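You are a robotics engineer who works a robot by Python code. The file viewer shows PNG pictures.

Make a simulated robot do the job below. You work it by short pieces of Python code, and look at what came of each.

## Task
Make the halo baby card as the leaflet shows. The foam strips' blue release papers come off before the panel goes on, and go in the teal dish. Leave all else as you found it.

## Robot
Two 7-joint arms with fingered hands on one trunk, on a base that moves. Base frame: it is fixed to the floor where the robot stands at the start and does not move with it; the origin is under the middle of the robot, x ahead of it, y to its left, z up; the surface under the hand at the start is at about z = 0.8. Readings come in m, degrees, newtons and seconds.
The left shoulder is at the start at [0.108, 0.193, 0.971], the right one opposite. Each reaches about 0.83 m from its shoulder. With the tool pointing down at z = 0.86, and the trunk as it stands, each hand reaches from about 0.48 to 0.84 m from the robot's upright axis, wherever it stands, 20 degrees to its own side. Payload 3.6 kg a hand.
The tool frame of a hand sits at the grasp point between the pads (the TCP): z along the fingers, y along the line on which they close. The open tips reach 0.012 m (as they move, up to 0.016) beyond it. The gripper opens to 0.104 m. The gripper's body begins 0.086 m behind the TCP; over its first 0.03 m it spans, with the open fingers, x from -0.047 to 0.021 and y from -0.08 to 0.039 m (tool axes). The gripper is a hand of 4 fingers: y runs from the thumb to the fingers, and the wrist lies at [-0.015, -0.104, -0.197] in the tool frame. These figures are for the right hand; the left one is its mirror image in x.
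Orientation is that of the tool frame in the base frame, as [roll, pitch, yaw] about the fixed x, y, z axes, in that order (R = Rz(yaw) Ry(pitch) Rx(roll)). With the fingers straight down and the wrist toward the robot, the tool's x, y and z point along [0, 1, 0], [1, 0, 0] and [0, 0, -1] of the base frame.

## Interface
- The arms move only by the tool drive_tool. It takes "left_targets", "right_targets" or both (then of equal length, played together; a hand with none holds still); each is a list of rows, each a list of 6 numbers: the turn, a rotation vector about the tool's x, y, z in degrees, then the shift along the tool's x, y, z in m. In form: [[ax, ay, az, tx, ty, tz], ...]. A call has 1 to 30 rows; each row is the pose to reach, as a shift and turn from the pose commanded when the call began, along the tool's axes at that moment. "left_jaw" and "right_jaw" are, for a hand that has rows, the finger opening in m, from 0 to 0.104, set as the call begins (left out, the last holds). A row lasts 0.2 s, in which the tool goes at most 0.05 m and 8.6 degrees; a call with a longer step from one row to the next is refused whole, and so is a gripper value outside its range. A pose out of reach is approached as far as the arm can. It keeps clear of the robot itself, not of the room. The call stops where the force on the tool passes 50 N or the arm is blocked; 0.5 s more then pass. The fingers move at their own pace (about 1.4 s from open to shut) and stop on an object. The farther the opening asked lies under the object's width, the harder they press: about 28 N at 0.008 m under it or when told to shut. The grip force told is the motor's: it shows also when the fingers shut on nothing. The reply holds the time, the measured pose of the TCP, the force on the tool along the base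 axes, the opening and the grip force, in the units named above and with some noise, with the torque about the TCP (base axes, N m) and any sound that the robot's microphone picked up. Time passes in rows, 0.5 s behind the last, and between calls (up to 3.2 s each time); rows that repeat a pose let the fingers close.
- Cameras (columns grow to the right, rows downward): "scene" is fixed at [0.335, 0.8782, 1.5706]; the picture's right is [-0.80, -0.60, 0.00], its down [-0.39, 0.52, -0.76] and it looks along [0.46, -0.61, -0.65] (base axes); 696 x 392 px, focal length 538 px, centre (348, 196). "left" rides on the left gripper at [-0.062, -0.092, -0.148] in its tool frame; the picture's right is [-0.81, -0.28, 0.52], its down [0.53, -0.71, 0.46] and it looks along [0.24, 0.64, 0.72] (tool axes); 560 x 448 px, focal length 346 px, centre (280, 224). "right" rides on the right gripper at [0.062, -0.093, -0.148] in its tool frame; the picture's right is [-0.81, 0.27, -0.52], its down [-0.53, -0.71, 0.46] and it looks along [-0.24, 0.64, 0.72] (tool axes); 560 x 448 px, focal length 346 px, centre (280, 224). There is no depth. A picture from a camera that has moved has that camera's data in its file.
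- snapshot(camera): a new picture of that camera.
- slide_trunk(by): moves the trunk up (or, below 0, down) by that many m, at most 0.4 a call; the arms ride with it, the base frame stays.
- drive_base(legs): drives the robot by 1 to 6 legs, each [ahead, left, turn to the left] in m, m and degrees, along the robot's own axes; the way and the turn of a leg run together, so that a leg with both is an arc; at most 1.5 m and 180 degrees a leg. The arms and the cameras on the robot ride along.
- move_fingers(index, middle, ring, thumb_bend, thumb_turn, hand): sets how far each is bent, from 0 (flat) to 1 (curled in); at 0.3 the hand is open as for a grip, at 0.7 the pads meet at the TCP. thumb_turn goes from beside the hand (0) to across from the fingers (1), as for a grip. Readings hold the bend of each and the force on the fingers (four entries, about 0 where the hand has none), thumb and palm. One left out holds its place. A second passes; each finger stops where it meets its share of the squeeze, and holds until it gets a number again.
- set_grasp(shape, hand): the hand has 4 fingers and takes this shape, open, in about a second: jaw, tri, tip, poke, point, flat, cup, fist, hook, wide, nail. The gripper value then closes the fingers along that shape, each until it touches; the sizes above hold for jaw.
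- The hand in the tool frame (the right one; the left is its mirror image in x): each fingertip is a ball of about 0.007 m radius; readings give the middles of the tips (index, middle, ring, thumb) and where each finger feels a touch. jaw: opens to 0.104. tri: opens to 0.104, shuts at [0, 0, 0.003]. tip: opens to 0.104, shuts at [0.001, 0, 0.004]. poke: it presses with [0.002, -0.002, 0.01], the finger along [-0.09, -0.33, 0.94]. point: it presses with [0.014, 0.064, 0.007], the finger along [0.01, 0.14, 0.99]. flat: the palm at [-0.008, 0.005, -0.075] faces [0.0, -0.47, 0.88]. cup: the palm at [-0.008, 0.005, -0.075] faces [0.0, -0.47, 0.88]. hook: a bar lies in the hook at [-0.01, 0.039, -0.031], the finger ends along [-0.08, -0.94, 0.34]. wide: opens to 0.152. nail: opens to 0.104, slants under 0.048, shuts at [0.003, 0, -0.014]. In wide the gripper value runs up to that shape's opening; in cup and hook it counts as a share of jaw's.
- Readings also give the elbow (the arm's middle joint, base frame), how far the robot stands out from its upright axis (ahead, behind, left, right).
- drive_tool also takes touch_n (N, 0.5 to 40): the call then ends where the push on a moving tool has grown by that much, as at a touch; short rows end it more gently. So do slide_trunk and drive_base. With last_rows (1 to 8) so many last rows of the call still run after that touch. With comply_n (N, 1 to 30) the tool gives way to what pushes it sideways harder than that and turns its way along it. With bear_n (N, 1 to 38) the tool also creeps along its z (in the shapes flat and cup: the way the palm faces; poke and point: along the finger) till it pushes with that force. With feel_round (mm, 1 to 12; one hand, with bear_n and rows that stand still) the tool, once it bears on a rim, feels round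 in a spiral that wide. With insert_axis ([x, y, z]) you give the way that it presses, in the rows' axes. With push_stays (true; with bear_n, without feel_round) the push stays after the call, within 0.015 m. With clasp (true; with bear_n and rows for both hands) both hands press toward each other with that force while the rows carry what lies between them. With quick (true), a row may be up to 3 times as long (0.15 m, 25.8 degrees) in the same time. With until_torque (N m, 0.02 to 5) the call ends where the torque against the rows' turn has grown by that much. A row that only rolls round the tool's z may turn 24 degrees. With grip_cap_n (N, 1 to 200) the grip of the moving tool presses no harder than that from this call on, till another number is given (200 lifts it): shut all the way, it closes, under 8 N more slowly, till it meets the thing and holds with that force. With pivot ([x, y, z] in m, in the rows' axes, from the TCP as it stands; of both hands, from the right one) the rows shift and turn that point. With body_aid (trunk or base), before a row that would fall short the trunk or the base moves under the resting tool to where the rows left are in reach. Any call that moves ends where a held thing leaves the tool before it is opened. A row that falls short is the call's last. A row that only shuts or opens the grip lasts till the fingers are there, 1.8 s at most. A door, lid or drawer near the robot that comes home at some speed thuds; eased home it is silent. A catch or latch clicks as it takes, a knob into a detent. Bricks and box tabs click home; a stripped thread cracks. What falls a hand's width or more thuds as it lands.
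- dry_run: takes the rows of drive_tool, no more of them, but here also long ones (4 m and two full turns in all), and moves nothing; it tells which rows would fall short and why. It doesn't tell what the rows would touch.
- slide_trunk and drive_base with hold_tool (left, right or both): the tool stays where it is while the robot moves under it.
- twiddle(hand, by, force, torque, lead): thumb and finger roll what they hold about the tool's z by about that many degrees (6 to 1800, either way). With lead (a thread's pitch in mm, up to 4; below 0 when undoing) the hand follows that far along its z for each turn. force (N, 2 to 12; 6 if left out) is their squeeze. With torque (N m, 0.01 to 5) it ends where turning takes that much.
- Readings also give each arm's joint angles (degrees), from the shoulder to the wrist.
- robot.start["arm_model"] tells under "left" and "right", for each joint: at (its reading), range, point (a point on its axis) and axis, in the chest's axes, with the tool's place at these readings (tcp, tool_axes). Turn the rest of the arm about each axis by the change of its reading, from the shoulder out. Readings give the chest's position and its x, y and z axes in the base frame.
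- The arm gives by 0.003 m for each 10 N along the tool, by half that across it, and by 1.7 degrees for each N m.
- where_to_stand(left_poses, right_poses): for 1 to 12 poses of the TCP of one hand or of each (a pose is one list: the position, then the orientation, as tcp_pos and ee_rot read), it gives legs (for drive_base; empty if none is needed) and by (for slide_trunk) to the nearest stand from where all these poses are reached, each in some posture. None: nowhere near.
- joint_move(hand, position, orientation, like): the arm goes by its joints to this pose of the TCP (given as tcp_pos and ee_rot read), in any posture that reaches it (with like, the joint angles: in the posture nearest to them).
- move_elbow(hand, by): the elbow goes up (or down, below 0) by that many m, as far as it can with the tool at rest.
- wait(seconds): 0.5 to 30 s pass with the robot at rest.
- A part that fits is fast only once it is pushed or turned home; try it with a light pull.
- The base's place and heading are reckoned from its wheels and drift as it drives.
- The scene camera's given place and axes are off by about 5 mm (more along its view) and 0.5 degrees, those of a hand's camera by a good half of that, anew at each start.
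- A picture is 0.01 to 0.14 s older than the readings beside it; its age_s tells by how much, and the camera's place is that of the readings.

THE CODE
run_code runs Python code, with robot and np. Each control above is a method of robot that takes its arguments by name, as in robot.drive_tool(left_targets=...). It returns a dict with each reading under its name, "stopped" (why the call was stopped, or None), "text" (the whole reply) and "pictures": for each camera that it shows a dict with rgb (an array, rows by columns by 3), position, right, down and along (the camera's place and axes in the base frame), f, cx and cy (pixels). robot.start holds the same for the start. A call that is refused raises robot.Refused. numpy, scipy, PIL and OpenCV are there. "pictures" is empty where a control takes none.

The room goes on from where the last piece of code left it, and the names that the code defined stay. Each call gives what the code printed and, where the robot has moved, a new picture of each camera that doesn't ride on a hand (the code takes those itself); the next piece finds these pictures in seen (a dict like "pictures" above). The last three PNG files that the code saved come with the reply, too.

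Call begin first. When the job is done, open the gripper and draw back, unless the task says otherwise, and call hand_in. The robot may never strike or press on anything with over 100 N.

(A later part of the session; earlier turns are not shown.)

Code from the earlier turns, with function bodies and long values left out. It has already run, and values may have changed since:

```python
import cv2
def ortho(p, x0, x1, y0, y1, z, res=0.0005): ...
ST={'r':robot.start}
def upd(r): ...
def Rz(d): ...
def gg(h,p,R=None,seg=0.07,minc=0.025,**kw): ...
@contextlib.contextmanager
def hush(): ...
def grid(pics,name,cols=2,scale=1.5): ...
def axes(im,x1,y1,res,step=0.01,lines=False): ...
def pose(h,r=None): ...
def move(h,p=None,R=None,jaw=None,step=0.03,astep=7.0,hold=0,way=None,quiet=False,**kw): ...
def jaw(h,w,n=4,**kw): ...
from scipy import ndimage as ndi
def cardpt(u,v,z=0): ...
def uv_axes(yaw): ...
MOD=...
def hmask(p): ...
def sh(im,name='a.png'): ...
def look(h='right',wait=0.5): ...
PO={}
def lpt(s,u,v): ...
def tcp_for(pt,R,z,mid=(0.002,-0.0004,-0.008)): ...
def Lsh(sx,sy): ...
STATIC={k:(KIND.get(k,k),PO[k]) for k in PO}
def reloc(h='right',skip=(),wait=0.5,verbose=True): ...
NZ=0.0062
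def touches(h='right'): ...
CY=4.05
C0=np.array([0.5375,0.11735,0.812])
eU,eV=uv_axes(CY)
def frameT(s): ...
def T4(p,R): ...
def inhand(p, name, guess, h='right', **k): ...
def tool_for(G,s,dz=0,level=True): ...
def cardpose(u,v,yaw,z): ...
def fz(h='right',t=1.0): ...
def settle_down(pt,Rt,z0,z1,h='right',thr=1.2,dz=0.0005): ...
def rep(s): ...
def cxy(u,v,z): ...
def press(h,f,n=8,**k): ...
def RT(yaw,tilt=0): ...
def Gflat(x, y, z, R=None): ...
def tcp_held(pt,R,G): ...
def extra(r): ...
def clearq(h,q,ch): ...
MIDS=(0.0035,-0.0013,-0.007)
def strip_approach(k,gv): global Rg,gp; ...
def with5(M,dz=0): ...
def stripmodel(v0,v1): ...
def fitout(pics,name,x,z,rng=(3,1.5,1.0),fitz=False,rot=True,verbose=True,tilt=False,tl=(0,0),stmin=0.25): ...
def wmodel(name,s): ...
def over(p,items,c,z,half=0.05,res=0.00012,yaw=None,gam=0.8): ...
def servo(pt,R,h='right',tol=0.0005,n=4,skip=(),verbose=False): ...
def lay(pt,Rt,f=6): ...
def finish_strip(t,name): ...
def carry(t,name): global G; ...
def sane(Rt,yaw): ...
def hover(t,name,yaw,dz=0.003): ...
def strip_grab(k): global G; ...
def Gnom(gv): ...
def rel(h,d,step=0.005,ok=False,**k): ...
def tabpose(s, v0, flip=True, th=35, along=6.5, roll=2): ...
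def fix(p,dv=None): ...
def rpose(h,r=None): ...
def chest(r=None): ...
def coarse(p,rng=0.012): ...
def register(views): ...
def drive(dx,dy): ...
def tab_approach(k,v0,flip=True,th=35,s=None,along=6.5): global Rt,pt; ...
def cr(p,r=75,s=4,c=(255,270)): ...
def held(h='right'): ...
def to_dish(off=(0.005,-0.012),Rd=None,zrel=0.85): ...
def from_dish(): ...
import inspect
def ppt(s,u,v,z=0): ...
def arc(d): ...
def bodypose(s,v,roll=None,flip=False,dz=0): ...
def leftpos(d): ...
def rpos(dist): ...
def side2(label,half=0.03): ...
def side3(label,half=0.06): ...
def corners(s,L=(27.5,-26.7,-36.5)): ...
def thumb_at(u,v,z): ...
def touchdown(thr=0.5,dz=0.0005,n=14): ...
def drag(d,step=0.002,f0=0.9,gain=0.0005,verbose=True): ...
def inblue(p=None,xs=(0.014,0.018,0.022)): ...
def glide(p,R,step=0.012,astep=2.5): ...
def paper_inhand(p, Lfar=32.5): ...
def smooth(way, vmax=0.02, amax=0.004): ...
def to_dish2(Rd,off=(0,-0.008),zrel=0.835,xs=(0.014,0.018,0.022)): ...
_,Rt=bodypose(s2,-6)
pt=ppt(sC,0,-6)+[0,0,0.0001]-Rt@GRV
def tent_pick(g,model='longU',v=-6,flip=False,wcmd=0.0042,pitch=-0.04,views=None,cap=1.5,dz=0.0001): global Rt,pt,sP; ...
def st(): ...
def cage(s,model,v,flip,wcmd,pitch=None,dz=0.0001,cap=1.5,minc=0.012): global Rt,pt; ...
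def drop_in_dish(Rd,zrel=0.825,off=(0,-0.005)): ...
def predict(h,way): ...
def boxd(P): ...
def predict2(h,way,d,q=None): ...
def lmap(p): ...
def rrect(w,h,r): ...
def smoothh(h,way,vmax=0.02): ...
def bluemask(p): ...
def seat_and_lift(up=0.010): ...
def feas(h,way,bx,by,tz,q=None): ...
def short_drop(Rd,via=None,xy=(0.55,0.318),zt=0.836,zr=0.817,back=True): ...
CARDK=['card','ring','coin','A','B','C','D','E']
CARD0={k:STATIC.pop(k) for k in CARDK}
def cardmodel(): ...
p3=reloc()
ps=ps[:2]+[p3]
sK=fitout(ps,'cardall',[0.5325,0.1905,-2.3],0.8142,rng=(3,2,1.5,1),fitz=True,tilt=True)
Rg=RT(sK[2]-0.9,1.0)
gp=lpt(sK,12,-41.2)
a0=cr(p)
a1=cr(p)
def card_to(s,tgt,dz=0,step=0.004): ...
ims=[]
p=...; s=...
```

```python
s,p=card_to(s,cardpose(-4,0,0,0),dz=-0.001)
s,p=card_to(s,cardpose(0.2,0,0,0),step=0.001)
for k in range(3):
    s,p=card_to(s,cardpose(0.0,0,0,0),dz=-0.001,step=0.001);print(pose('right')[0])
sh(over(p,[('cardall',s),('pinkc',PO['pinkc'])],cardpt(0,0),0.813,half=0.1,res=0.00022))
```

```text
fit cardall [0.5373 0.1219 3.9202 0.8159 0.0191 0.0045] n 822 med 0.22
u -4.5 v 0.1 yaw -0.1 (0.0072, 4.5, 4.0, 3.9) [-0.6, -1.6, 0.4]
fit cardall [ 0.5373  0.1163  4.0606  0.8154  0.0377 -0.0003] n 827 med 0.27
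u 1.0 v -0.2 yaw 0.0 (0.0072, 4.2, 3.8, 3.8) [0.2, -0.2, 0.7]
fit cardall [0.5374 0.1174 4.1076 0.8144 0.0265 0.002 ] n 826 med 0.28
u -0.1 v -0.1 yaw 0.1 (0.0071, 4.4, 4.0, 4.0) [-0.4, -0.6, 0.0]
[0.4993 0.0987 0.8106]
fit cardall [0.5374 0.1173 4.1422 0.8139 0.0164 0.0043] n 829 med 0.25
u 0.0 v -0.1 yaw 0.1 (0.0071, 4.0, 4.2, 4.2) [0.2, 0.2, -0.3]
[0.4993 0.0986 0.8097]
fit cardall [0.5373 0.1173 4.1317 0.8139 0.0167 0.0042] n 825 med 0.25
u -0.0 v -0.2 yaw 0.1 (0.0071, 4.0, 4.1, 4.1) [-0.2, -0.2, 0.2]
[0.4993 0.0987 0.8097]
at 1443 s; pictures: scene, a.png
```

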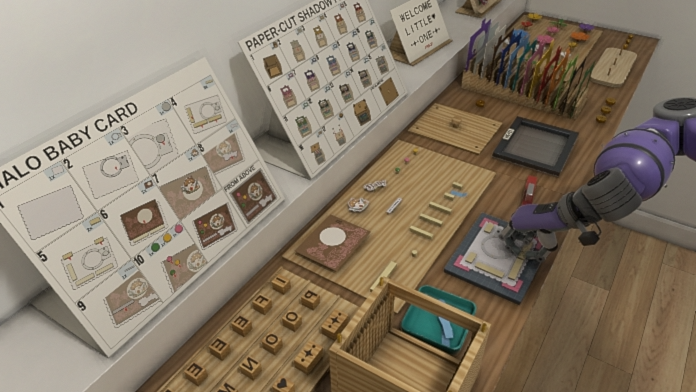

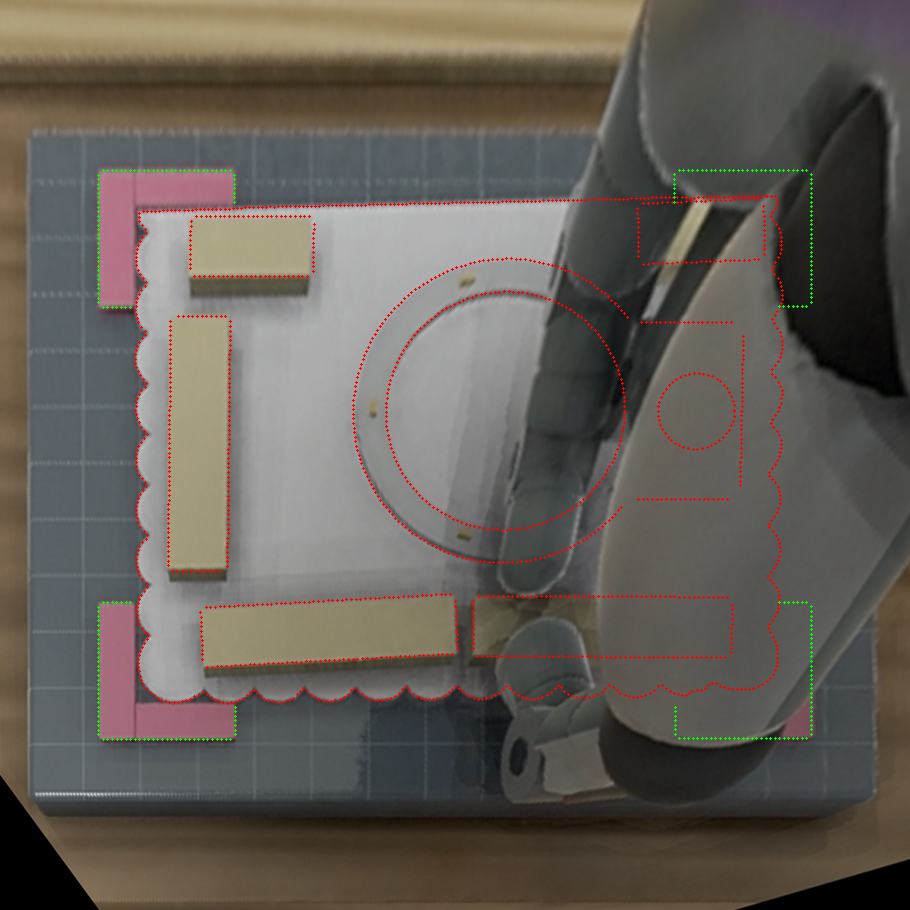

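```python
for k in range(2):
    s,p=card_to(s,cardpose(0.0,0,0,0),dz=-0.0009,step=0.001);print(pose('right')[0])
r=jaw('right',0.019,n=6);touches()
rel('right',[0,0,0.03],step=0.004);ps=[]
for pp,RR in [([0.60,0.06,0.92],RT(10,-5)),([0.60,0.06,0.90],RT(60,-5)),([0.60,0.02,0.88],RT(30,10))]:
    with hush(): assert gg('right',pp,RR,seg=0.1)
    ps.append(reloc())
sK=fitout(ps,'cardall',s[:3],0.8122,rng=(2,1.5,1),fitz=True,tilt=True);print(rep(sK))
sh(np.hstack([over(p,[('cardall',sK)],cardpt(0,0),0.813,half=0.095,res=0.00025) for p in ps[:2]]))
```

```text
fit cardall [0.5374 0.1174 4.0999 0.8137 0.0014 0.0225] n 824 med 0.28
u -0.1 v -0.1 yaw 0.0 (0.0071, 3.6, 4.3, 4.3) [-0.9, -0.2, 0.2]
[0.4993 0.0987 0.8086]
fit cardall [0.5374 0.1174 4.1105 0.8136 0.0013 0.0234] n 824 med 0.27
u -0.1 v -0.1 yaw 0.1 (0.0074, 4.4, 5.2, 5.1) [0.4, 0.2, 2.4]
[0.4993 0.0987 0.8084]
w 0.0187 gf 0.0 ff [0.0, 0.1, 0.1, 0.0, 0.0, 0.0] touch None tips [[0.0028, 0.0168, -0.013], [0.0021, -0.0176, -0.0156]] F [-0.4, 0.2, 0.2] None
camfit n 856 d [ 0.17  0.08 -1.81  0.23 -0.13 -0.68] sd [0.22 0.31 0.33] tool [0.6001 0.0602 0.9195] cmd [0.5999 0.0598 0.9197]
camfit n 746 d [ 0.24 -0.15  0.41 -0.03  0.99  1.26] sd [0.22 0.21 0.2 ] tool [0.5996 0.0596 0.8994] cmd [0.6  0.06 0.9 ]
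camfit n 826 d [ 0.45 -0.28 -1.13  0.34  1.17 -0.59] sd [0.19 0.2  0.3 ] tool [0.5999 0.0209 0.8806] cmd [0.6  0.02 0.88]
fit cardall [ 0.5371  0.1173  4.1402  0.8131 -0.005   0.0264] n 1454 med 0.40
u -0.0 v -0.4 yaw 0.1
at 1458 s; pictures: scene, a.png
```

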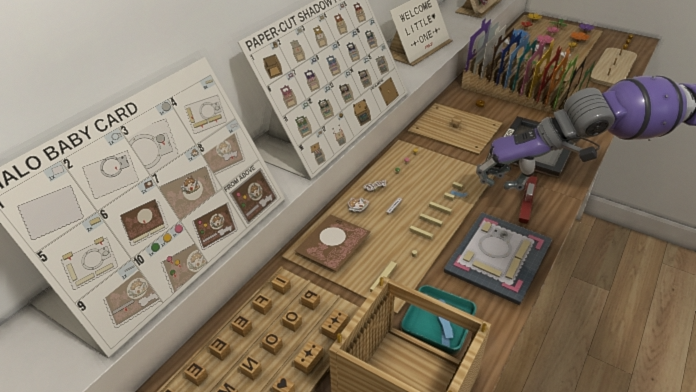

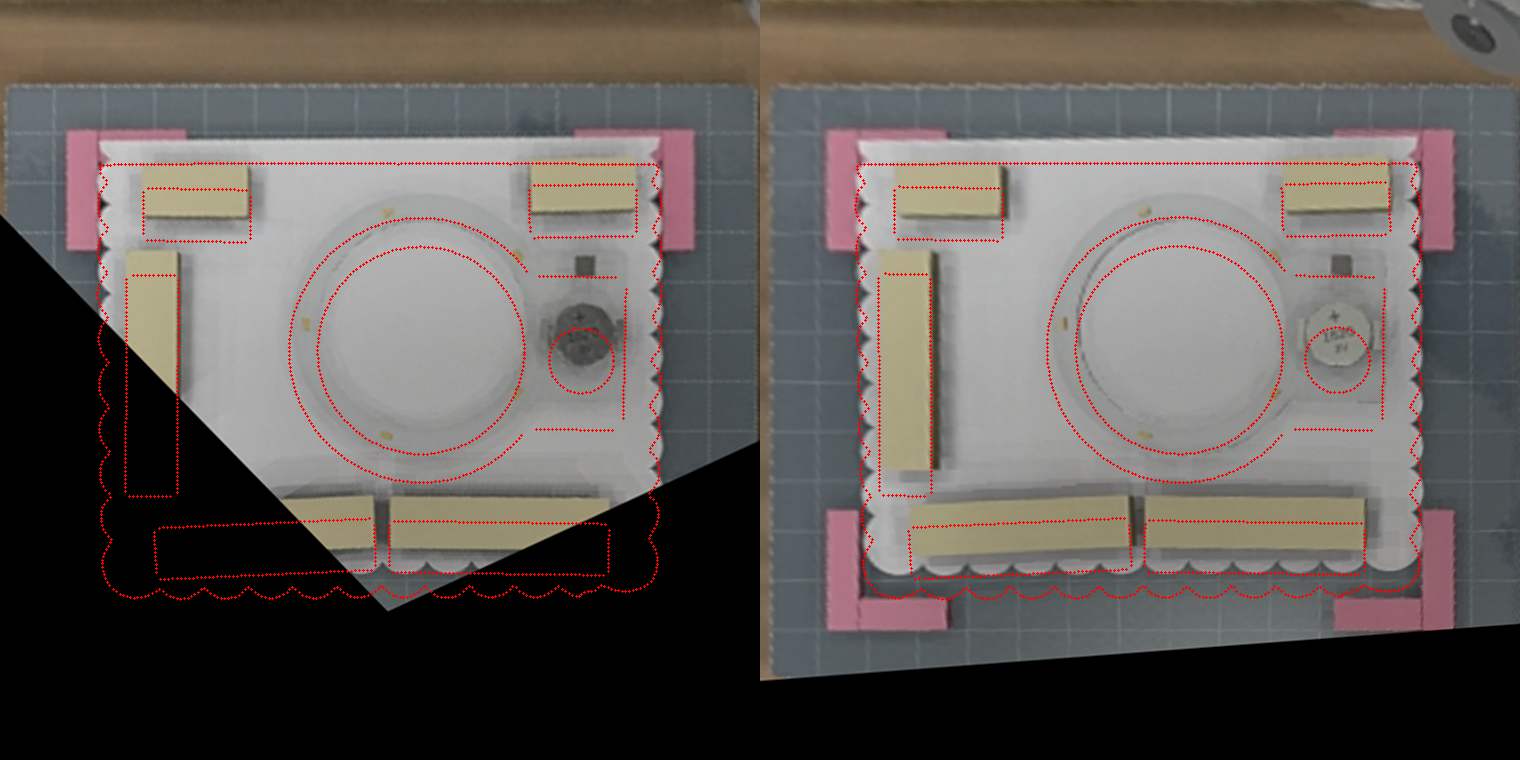

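```python
g=cardpose(0,6,0,0.8132)
sK=fitout(ps,'cardall',g[:3],0.8132,rng=(2,1.5,1),fitz=True,tilt=True,tl=(0,0.02));print(rep(sK))
jaw('right',0.03);Rg=RT(CY,1.0);IDX=np.array([0.003,0.0232-0.0048,0])   # index nail's tip
def nail_at(u,v,z): c=cardpt(u,v);q=c-Rg@IDX;q[2]=z-NZ;return q
with hush(): assert gg('right',nail_at(7,-24.5,0.85),Rg,seg=0.1)
move('right',nail_at(7,-24.5,0.824),Rg,step=0.006,quiet=True);p=reloc()
p=servo(nail_at(7,-24.5,0.8152),Rg);touches()
for k in range(16):
    r=rel('right',-eV*0.001,ok=True)
    if max(r['right_finger forces'])>0.8: break
print(k,st());p=reloc()
s=fitout(p,'cardall',cardpose(0,0,0,0)[:3],0.8122,rng=(3,2,1.5,1),fitz=True,tilt=True);print(rep(s))
sh(over(p,[('cardall',s)],cardpt(0,0),0.813,half=0.095,res=0.00022))
```

```text
fit cardall [ 0.5431  0.1174  4.4207  0.8137 -0.0015  0.0255] n 3496 med 0.25
u 0.4 v 5.6 yaw 0.4
camfit n 431 d [ 0.54 -0.76  0.76 -0.76  1.03  0.65] sd [0.15 0.2  0.36] tool [0.495  0.1051 0.8178] cmd [0.4958 0.1041 0.8176]
servo err mm [ 0.64 -0.09  0.56] its 3
w 0.0286 gf 0.1 ff [0.1, 0.1, 0.0, 0.1, 0.0, 0.0] touch None tips [[0.0021, 0.0224, -0.0125], [0.0018, -0.0228, -0.0148]] F [0.0, -0.1, -0.3] None
12 (0.0306, 0.1, 1.1, 0.0)
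camfit n 373 d [ 0.11  0.06 -0.74  0.14  0.03 -0.31] sd [0.19 0.22 0.4 ] tool [0.4839 0.1028 0.809 ] cmd [0.4831 0.1033 0.8096]
fit cardall [0.5363 0.1174 3.8982 0.8126 0.0011 0.0049] n 813 med 0.22
u -0.1 v -1.2 yaw -0.2
at 1474 s; pictures: scene, a.png
```

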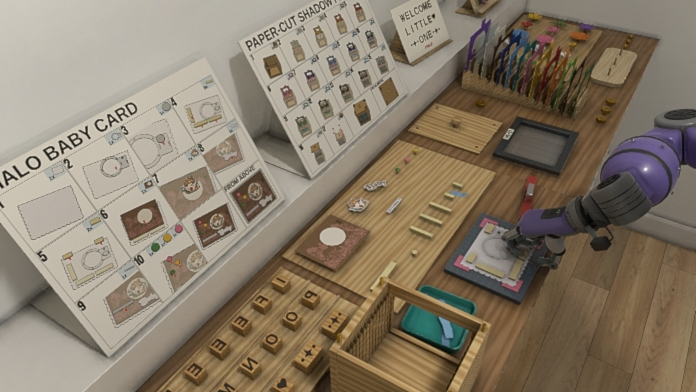

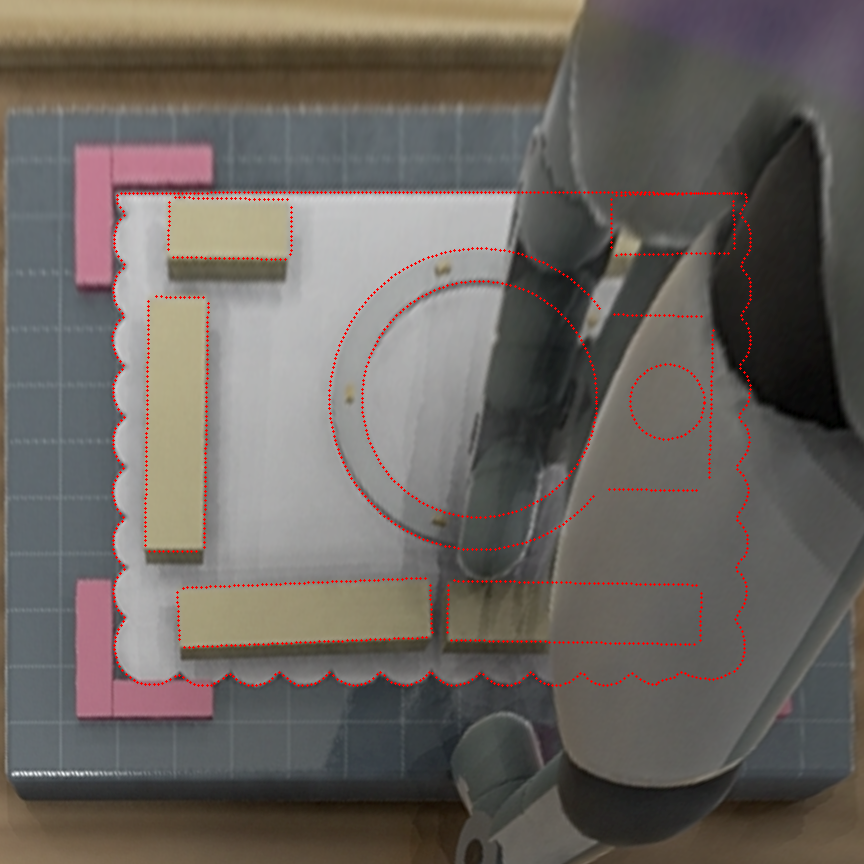

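```python
rel('right',eV*0.003,step=0.001);rel('right',[0,0,0.03],step=0.005);ps=[]
for pp,RR in [([0.58,0.05,0.92],RT(10,-5)),([0.60,0.06,0.90],RT(60,-5)),([0.50,0.02,0.88],RT(30,10))]:
    with hush(): assert gg('right',pp,RR,seg=0.1)
    ps.append(reloc())
sK=fitout(ps,'cardall',cardpose(0,0,0,0)[:3],0.8122,rng=(3,2,1.5,1),fitz=True,tilt=True);print(rep(sK))
sh(np.hstack([over(p,[('cardall',sK)],cardpt(0,0),0.8125,half=0.095,res=0.00025) for p in ps[1:]]))
```

```text
camfit n 822 d [ 0.85  0.68  0.05 -1.31  1.53  1.1 ] sd [0.22 0.3  0.31] tool [0.581  0.0503 0.9195] cmd [0.58   0.0497 0.92  ]
camfit n 761 d [ 0.46 -0.6  -0.2   0.5   0.84  0.17] sd [0.23 0.21 0.21] tool [0.601  0.0606 0.9017] cmd [0.6  0.06 0.9 ]
camfit n 790 d [ 0.09 -0.18 -0.62 -0.49  1.53  0.27] sd [0.2  0.25 0.31] tool [0.4993 0.0216 0.8785] cmd [0.5    0.0204 0.8796]
fit cardall [ 0.5368  0.1172  4.017   0.8122 -0.0035  0.0092] n 4070 med 0.25
u 0.1 v -0.7 yaw -0.0
at 1484 s; pictures: scene, a.png
```

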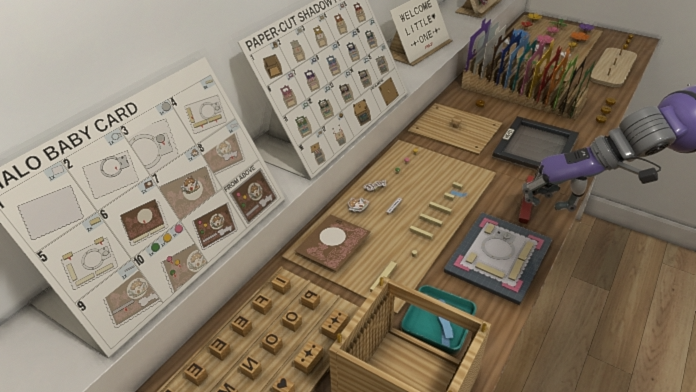

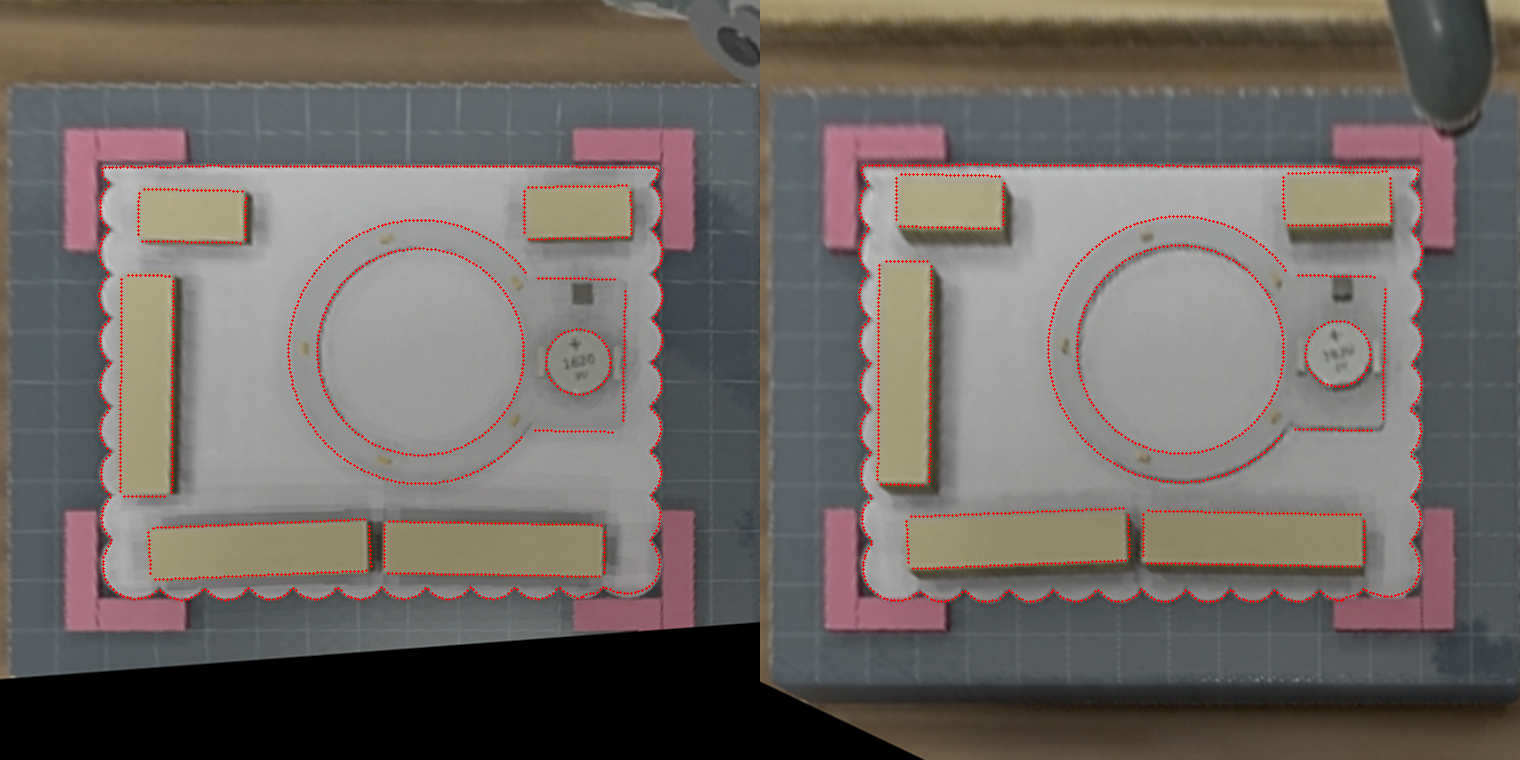

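```python
SK=np.array([0.5368,0.1172,4.02,0.8122]);STATIC['cardall']=('cardall',SK);C0[:2]=SK[:2];CY=4.02;eU,eV=uv_axes(CY)
ps=[]
for pp,RR in [([0.68,-0.05,0.87],RT(10)),([0.68,-0.02,0.87],RT(60))]:
    with hush(): assert gg('right',pp,RR,seg=0.1)
    ps.append(reloc())
sE=fitout(ps,'short',PO['paperE'][:3],0.8059,fitz=True);sE=np.r_[sE,0,0]
res=0.0003;sh(np.hstack([axes(ortho(p,0.63,0.87,-0.10,0.14,0.806,res),0.87,0.14,res,0.02) for p in ps]))
```

```text
camfit n 382 d [ 0.03  0.11  0.44  0.78  1.26 -0.76] sd [0.22 0.29 0.37] tool [ 0.6805 -0.05    0.872 ] cmd [ 0.6801 -0.0505  0.8708]
camfit n 1712 d [-0.07 -0.01  0.76 -0.44  0.48  0.72] sd [0.17 0.16 0.2 ] tool [ 0.68   -0.0221  0.87  ] cmd [ 0.68 -0.02  0.87]
fit short [ 0.6943 -0.0011  9.6745  0.8054] n 202 med 0.15
at 1490 s; pictures: scene, a.png
```

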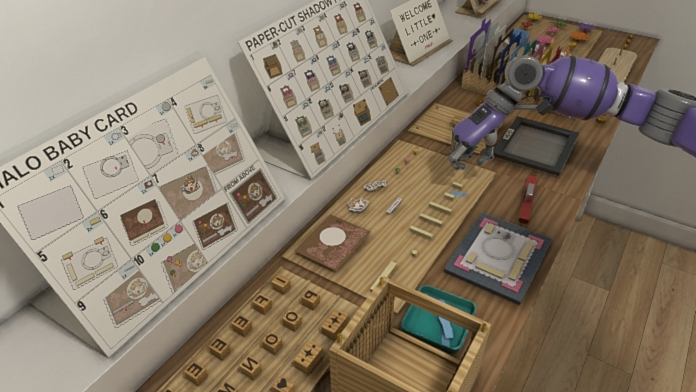

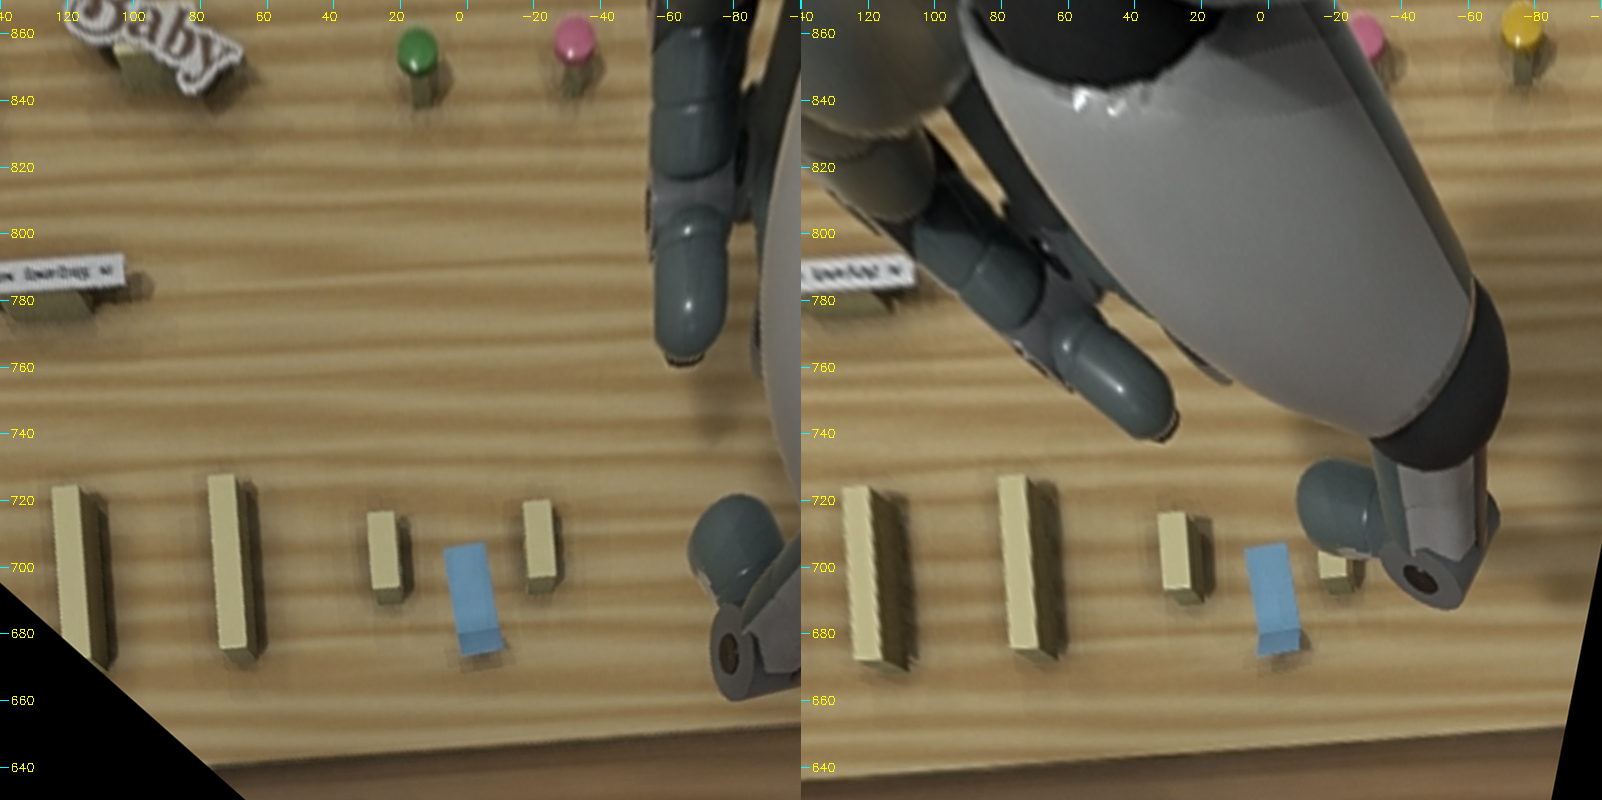

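```python
STATIC.pop('paperE',None);sE[3]=0.8057
TG_=np.array([0.002,-0.018+0.0062,-0.0103]);R=RT(sE[2],0)
e=ppt(sE,0,-23.4,7);a,b=uv_axes(sE[2]);q=e-R@TG_
with hush(): assert gg('right',q-b*0.005+[0,0,0.025],R)
p=reloc();move('right',q-b*0.005+[0,0,0.007],R,step=0.005,quiet=True);p=reloc(verbose=False);p=servo(q-b*0.005,R,tol=0.0006);touches()
ims=[cr(p)]
for d in (10,30,50):
    r=move('right',q+b*d/1000,R,step=0.003,quiet=True);p=reloc(verbose=False);ims.append(cr(p));print(st())
grid(ims,'a.png',4,0.7)
```

```text
camfit n 362 d [-0.17  0.12  0.24  0.48  0.68  0.93] sd [0.15 0.18 0.26] tool [ 0.6784 -0.0043  0.827 ] cmd [ 0.6782 -0.0058  0.8274]
servo err mm [ 0.07  0.1  -0.12] its 0
w 0.0303 gf 0.1 ff [0.0, 0.1, 0.0, 0.0, 0.1, 0.1] touch None tips [[0.0024, 0.0226, -0.014], [0.0018, -0.0228, -0.0148]] F [1.1, -0.2, -1.5] None
(0.0303, 0.1, 0.0, 0.0)
(0.0303, 0.1, 0.1, 0.1)
(0.0303, 0.2, 0.1, 0.0)
at 1503 s; pictures: scene, a.png
```

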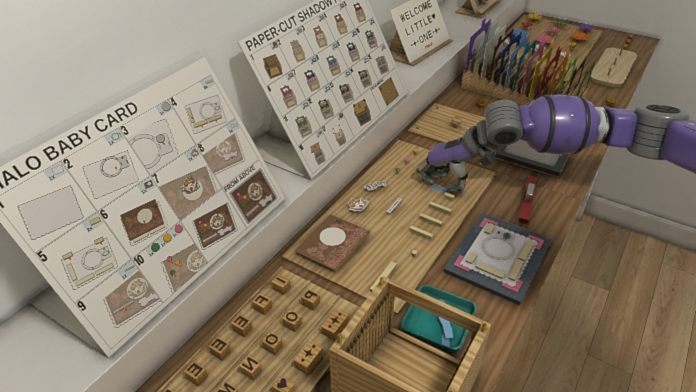

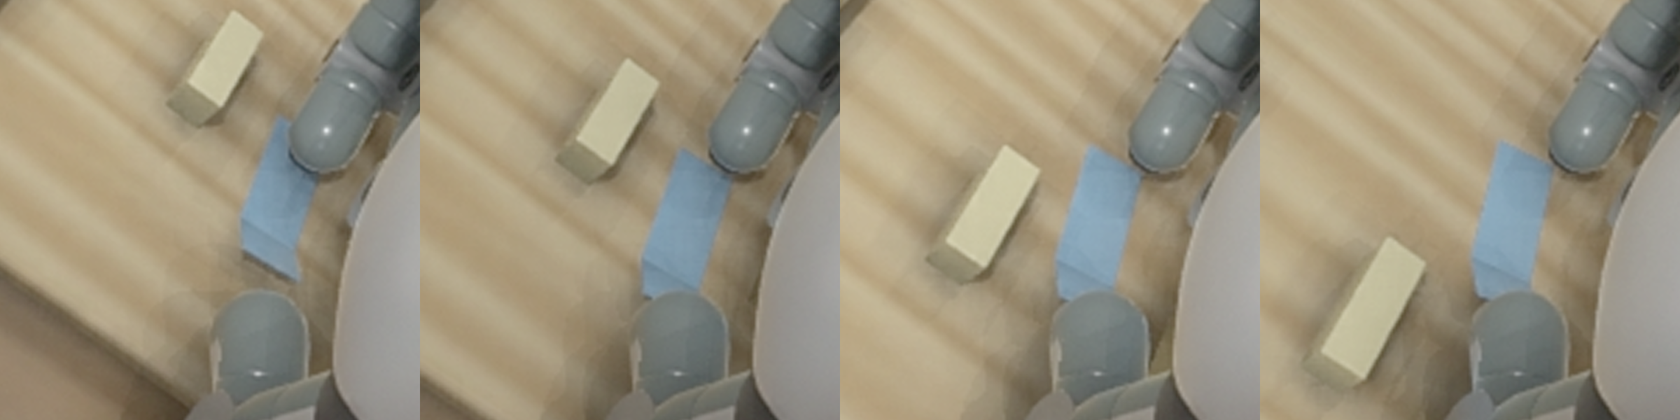

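```python
ims=[]
for d,l in ((62,3),(74,9)):
    r=move('right',q+b*d/1000+a*l/1000,R,step=0.002,quiet=True);p=reloc(verbose=False);ims.append(cr(p))
rel('right',-b*0.008,step=0.002);rel('right',[0,0,0.02],step=0.005)
ps=[]
for pp,RR in [([0.75,-0.03,0.85],RT(5)),([0.74,-0.03,0.86],RT(50))]:
    with hush(): assert gg('right',pp,RR,seg=0.1)
    ps.append(reloc())
def blue_pose(p,c,z,half=0.05):
    res=0.0002;o=ortho(p,c[0]-half,c[0]+half,c[1]-half,c[1]+half,z,res).astype(np.float32);m=(o[...,2]/np.maximum(o[...,0],1)>1.4)&(o[...,2]>90)
    lab,n=ndi.label(m);k=np.argmax(np.bincount(lab.ravel())[1:])+1;i,j=np.nonzero(lab==k);P=np.c_[c[0]+half-i*res,c[1]+half-j*res]
    w,v=np.linalg.eigh(np.cov(P.T));return P.mean(0),np.degrees(np.arctan2(v[1,1],v[0,1]))%180
c,yw=blue_pose(ps[0],(0.76,0.01),0.806);print(c,yw)
g=np.array([*(c+0.004*uv_axes(yw)[1][:2]),yw,0.8057]);sE=np.r_[fitout(ps,'short',g[:3],0.8057,rng=(4,3,2,1.5,1)),0,0]
grid(ims,'b.png',2,0.7);sh(np.hstack([over(p,[('short',sE)],sE,0.806,half=0.06,res=0.0002) for p in ps]))
```

```text
camfit n 161 d [ 0.14 -0.18  0.22  1.01  1.06 -0.06] sd [0.38 0.35 0.45] tool [ 0.7504 -0.0295  0.8488] cmd [ 0.7497 -0.0305  0.8498]
camfit n 613 d [ 0.16  0.2  -0.42  1.07  1.56 -0.47] sd [0.22 0.39 0.33] tool [ 0.7405 -0.0305  0.8611] cmd [ 0.74 -0.03  0.86]
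[0.7487 0.0166] 27.059687285739642
fit short [ 0.7524  0.0184 25.5237  0.8057] n 202 med 0.16
at 1515 s; pictures: scene, b.png, a.png
```

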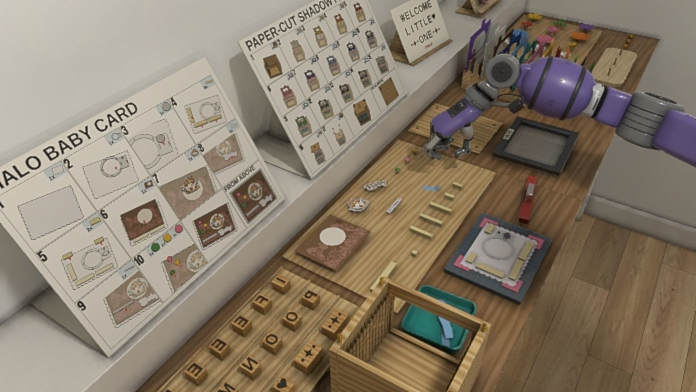

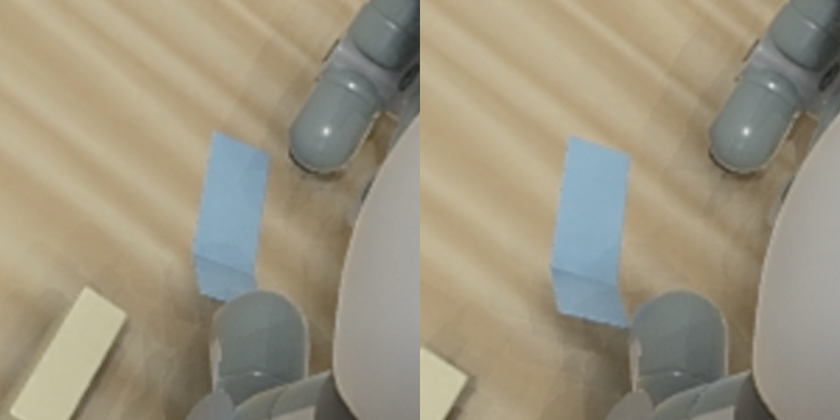

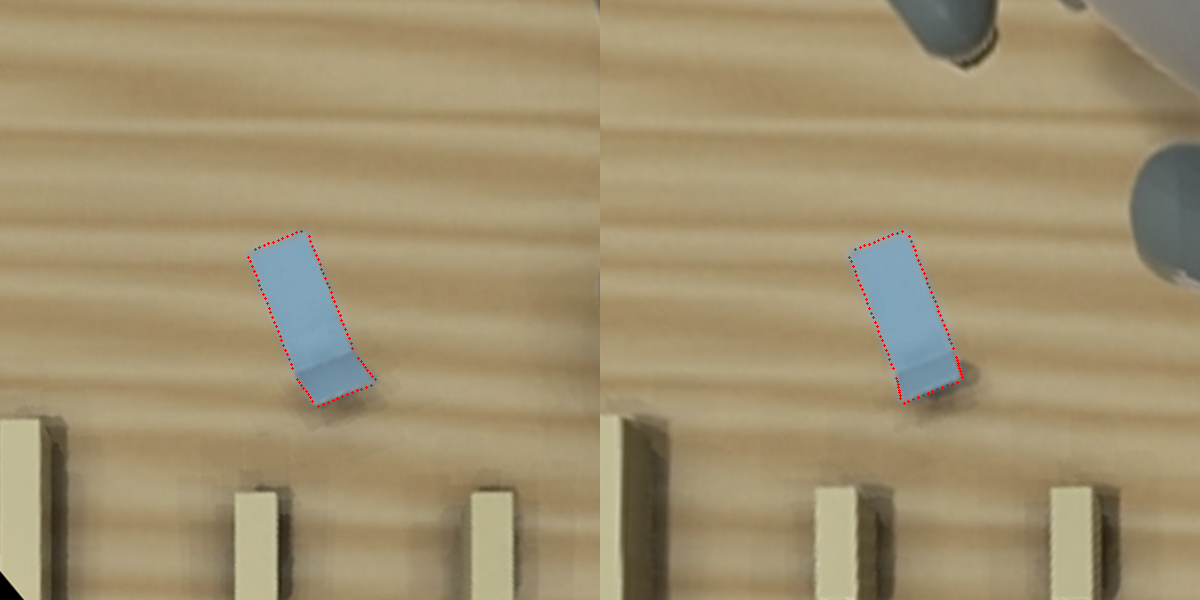

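```python
with hush(): assert gg('right',[0.72,0.02,0.88],RT(25),seg=0.1)
upd(robot.set_grasp(shape='tip',hand='right'));jaw('right',0.002,n=11,grip_cap_n=1.5);touches()
thumb=np.array([0.0,-0.008,0.0033]);R=RT(sE[2]+5)
a,b=uv_axes(sE[2]);c=ppt(sE,-6.35,-22)-a*0.0105;c[2]=0.8053+0.0095+0.0013;q=c-R@thumb
STATIC['paperE']=('short',sE)
with hush(): assert gg('right',q+[0,0,0.02],R)
p=reloc();move('right',q+[0,0,0.007],R,step=0.004,quiet=True);p=reloc(verbose=False);p=servo(q,R,tol=0.0006);touches();del STATIC['paperE']
ims=[cr(p,90,3,(250,280))];piv=ppt(sE,0,5)
for k in range(3):
    pc,Rc=pose('right');way=[]
    for j in range(1,7):
        Rr=Rz(22*j/6);w=Rr@(pc-piv)+piv;w[2]=q[2];way.append((w,Rz(10*j/6)@Rc))
    move('right',way=way,quiet=True);p=reloc(verbose=False);ims.append(cr(p,90,3,(250,280)));print(st())
grid(ims,'b.png',4,0.8)
rel('right',[0,0,0.03],step=0.006)
with hush(): assert gg('right',[0.75,-0.04,0.87],RT(30))
p=reloc();print(blue_pose(p,(0.76,0.01),0.806));sh(over(p,[],sE,0.806,half=0.06,res=0.0002))
```

```text
w 0.0 gf 1.6 ff [0.0, 0.0, 0.0, 0.1, 0.1, 0.1] touch None tips [[0.0021, 0.0038, 0.004], [0.0006, -0.0081, 0.0028]] F [0.6, 0.9, 0.2] None
camfit n 425 d [ 0.48  0.13 -0.31  0.26  0.43 -0.12] sd [0.2  0.4  0.29] tool [0.7314 0.0287 0.8394] cmd [0.7317 0.0284 0.8398]
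servo err mm [-0.24  0.27 -0.29] its 1
w 0.0 gf 1.5 ff [0.0, 0.0, 0.1, 0.1, 0.0, 0.0] touch None tips [[0.0021, 0.0038, 0.004], [0.0006, -0.0081, 0.0028]] F [0.3, 0.3, 0.2] None
(0.0, 1.4, 0.0, 0.0)
(0.0, 1.2, 0.0, 0.0)
(0.0, 1.4, 0.0, 0.0)
camfit n 304 d [ 1.08 -0.23  0.89  0.81  0.9   0.54] sd [0.25 0.42 0.34] tool [ 0.7498 -0.0394  0.8704] cmd [ 0.75 -0.04  0.87]
(array([0.7584, 0.0103]), np.float64(66.83777891207835))
at 1539 s; pictures: scene, b.png, a.png
```

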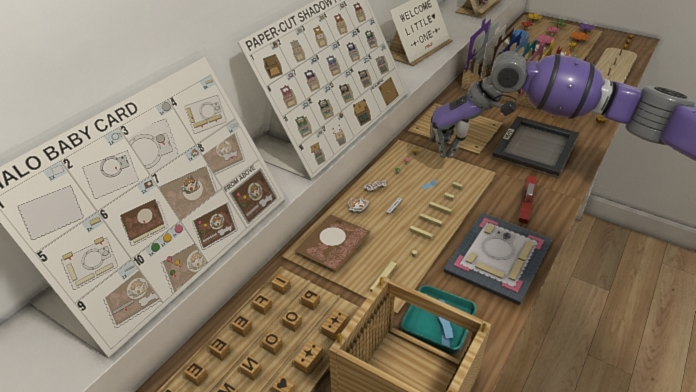

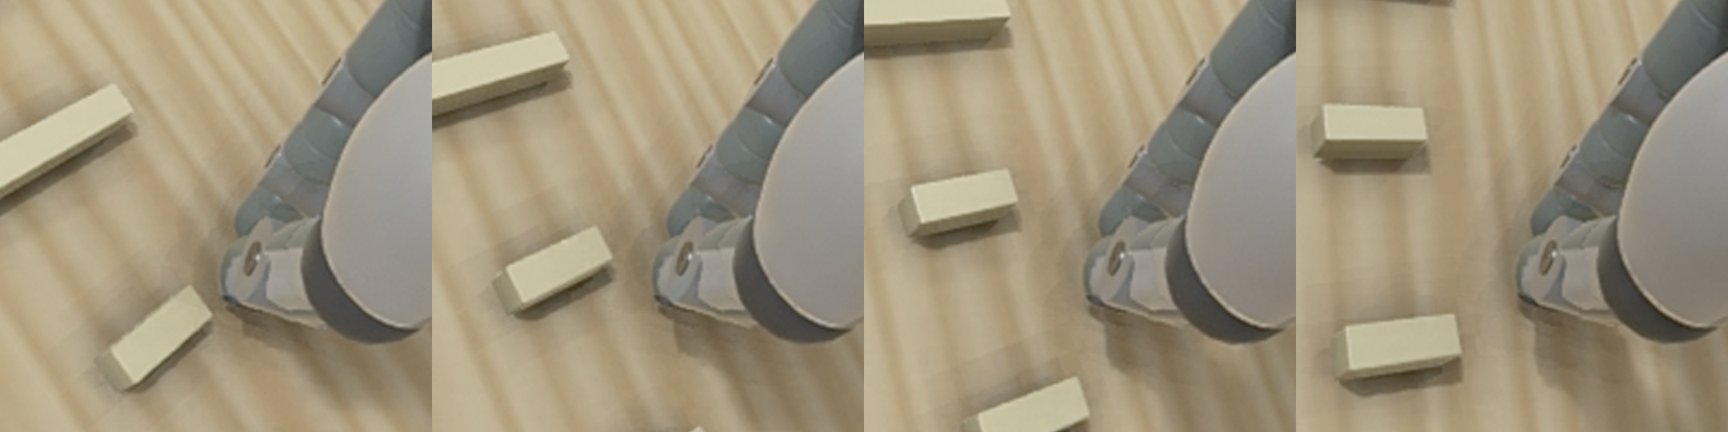

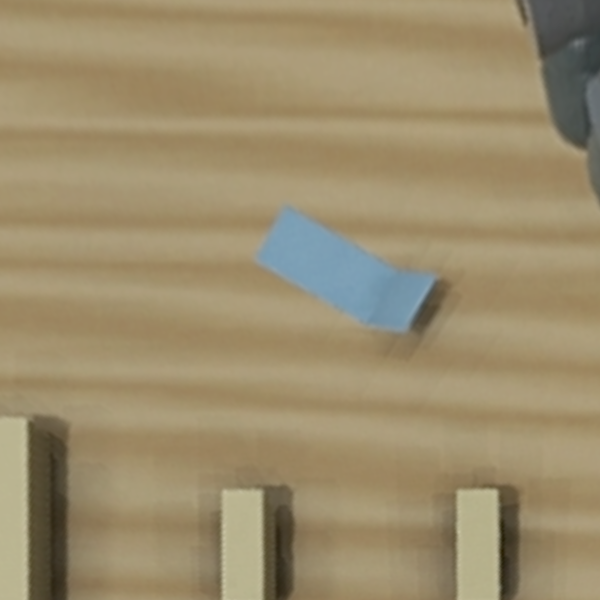

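```python
def refitE(views,c0):
    ps=[]
    for pp,RR in views:
        with hush(): assert gg('right',pp,RR,seg=0.1)
        ps.append(reloc(verbose=False))
    c,yw=blue_pose(ps[0],c0,0.806);best=None
    for dy in (-8,0):
        g=np.array([*(c+0.004*uv_axes(yw+dy)[1][:2]),yw+dy,0.8057]);s=np.r_[fitout(ps,'short',g[:3],0.8057,rng=(4,3,2,1.5,1)),0,0]
    sh(np.hstack([over(p,[('short',s)],s,0.806,half=0.06,res=0.0002) for p in ps]));return s
sE=refitE([([0.75,-0.04,0.87],RT(30))],(0.76,0.01))
R=RT(45);a,b=uv_axes(sE[2]);c=ppt(sE,-6.35,-20)-a*0.0105;c[2]=0.8053+0.0095+0.0013;q=c-R@thumb
STATIC['paperE']=('short',sE)
with hush(): assert gg('right',q+[0,0,0.02],R)
p=reloc();move('right',q+[0,0,0.007],R,step=0.004,quiet=True);p=reloc(verbose=False);p=servo(q,R,tol=0.0006);del STATIC['paperE']
d=Rz(15)@a;move('right',q+d*0.024,R,step=0.0015,quiet=True);print(st())
rel('right',-d*0.004,step=0.002);rel('right',[0,0,0.04],step=0.008)
upd(robot.set_grasp(shape='nail',hand='right'));jaw('right',0.019,n=8)
sE=refitE([([0.75,-0.05,0.86],RT(30)),([0.77,-0.04,0.85],RT(0))],(0.765,0.01))
```

```text
fit short [ 0.7601  0.014  63.9086  0.8057] n 101 med 0.14
fit short [ 0.7601  0.014  63.7681  0.8057] n 101 med 0.15
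camfit n 557 d [-0.07 -0.23  0.12  0.8   0.13  0.54] sd [0.19 0.36 0.23] tool [0.7425 0.009  0.8383] cmd [0.7419 0.0088 0.839 ]
servo err mm [-0.38 -0.04 -0.03] its 3
(0.0, 1.9, 0.0, 0.0)
fit short [ 0.7682  0.0136 93.5428  0.8057] n 202 med 0.24
fit short [ 0.7682  0.0136 93.4821  0.8057] n 202 med 0.23
at 1563 s; pictures: scene, a.png
```

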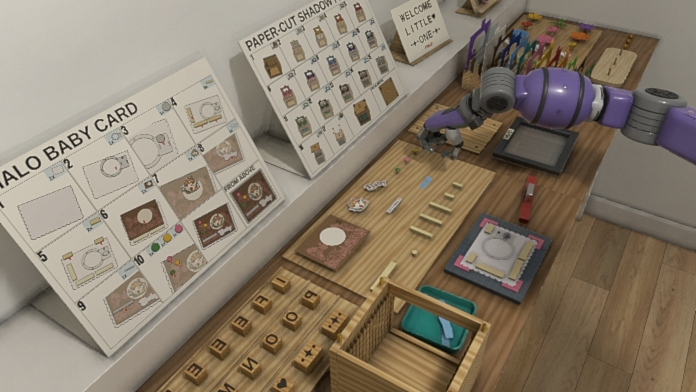

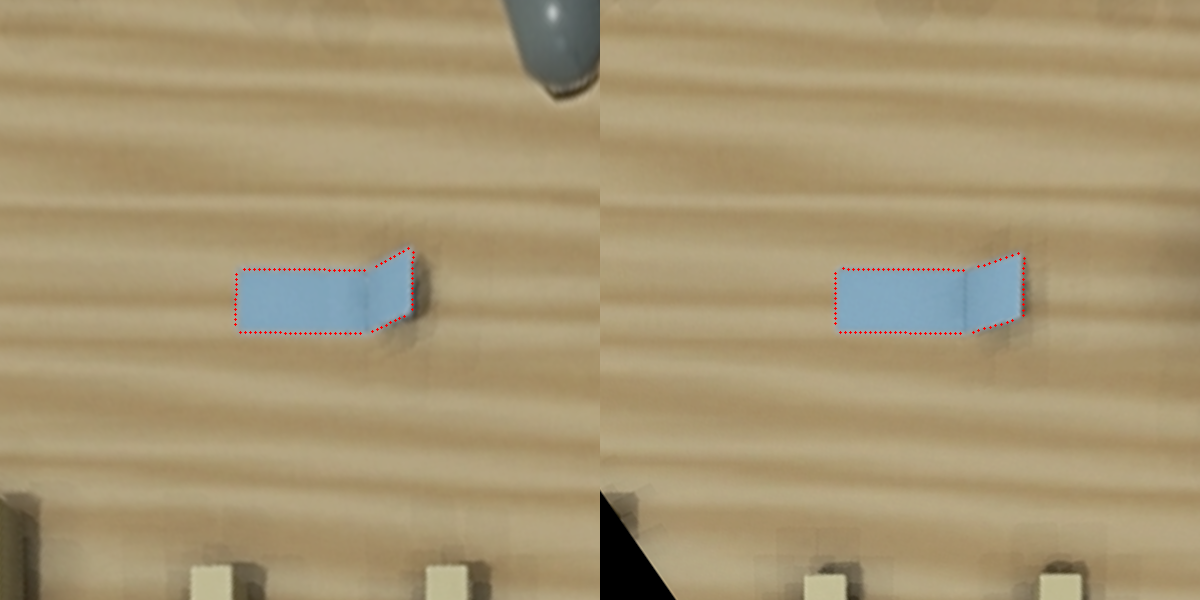

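```python
STATIC['paperE']=('short',sE)
p=tab_approach('E',-13.6,s=sE,along=7.5);a0=cr(p)
p=servo(pt+[0,0,0.0002],Rt,tol=0.0004);touches();del STATIC['paperE']
r=jaw('right',0.0048,n=8,grip_cap_n=1.0);touches();upd(robot.wait(seconds=1));touches()
grid([a0,cr(p),cr(look(wait=0))],'a.png',3,0.9)
if ST['r']['right_finger forces'][0]>0.25: iou=seat_and_lift(0.012)
```

```text
right pos [0.772, -0.0063, 0.8546] rot [178.0, 35.1, 93.5] F [-0.3, -0.6, 0.2] w 0.0192 gf 0.0 ff [0.1, 0.0, 0.0, 0.1, 0.0, 0.1] el [0.4338, -0.1016, 1.0424] stop None
clear 0.248
camfit n 189 d [-0.29  0.13  0.48  0.68  1.    0.35] sd [0.33 0.24 0.32] tool [ 0.7727 -0.0129  0.8276] cmd [ 0.7723 -0.0133  0.8297]
w 0.0192 gf 0.1 ff [0.0, 0.1, 0.1, 0.0, 0.0, 0.0] touch None tips [[0.0026, 0.0171, -0.0132], [0.0037, -0.0171, -0.0157]] F [0.6, 0.2, 0.5] None
servo err mm [-0.25  0.36 -0.2 ] its 0
w 0.0192 gf 0.1 ff [0.0, 0.1, 0.0, 0.1, 0.1, 0.0] touch None tips [[0.0026, 0.0171, -0.0132], [0.0037, -0.0171, -0.0157]] F [-0.1, -0.7, 0.5] None
w 0.0072 gf 1.1 ff [0.0, 0.1, 0.0, 0.0, 0.1, 0.1] touch None tips [[0.004, 0.01, -0.0138], [0.0019, -0.0123, -0.0151]] F [0.3, 0.2, -0.2] None
w 0.0072 gf 1.4 ff [0.1, 0.1, 0.1, 0.0, 0.0, 0.1] touch None tips [[0.004, 0.01, -0.0138], [0.0019, -0.0123, -0.0151]] F [-0.8, 0.2, 0.5] None
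at 1574 s; pictures: scene, a.png
```

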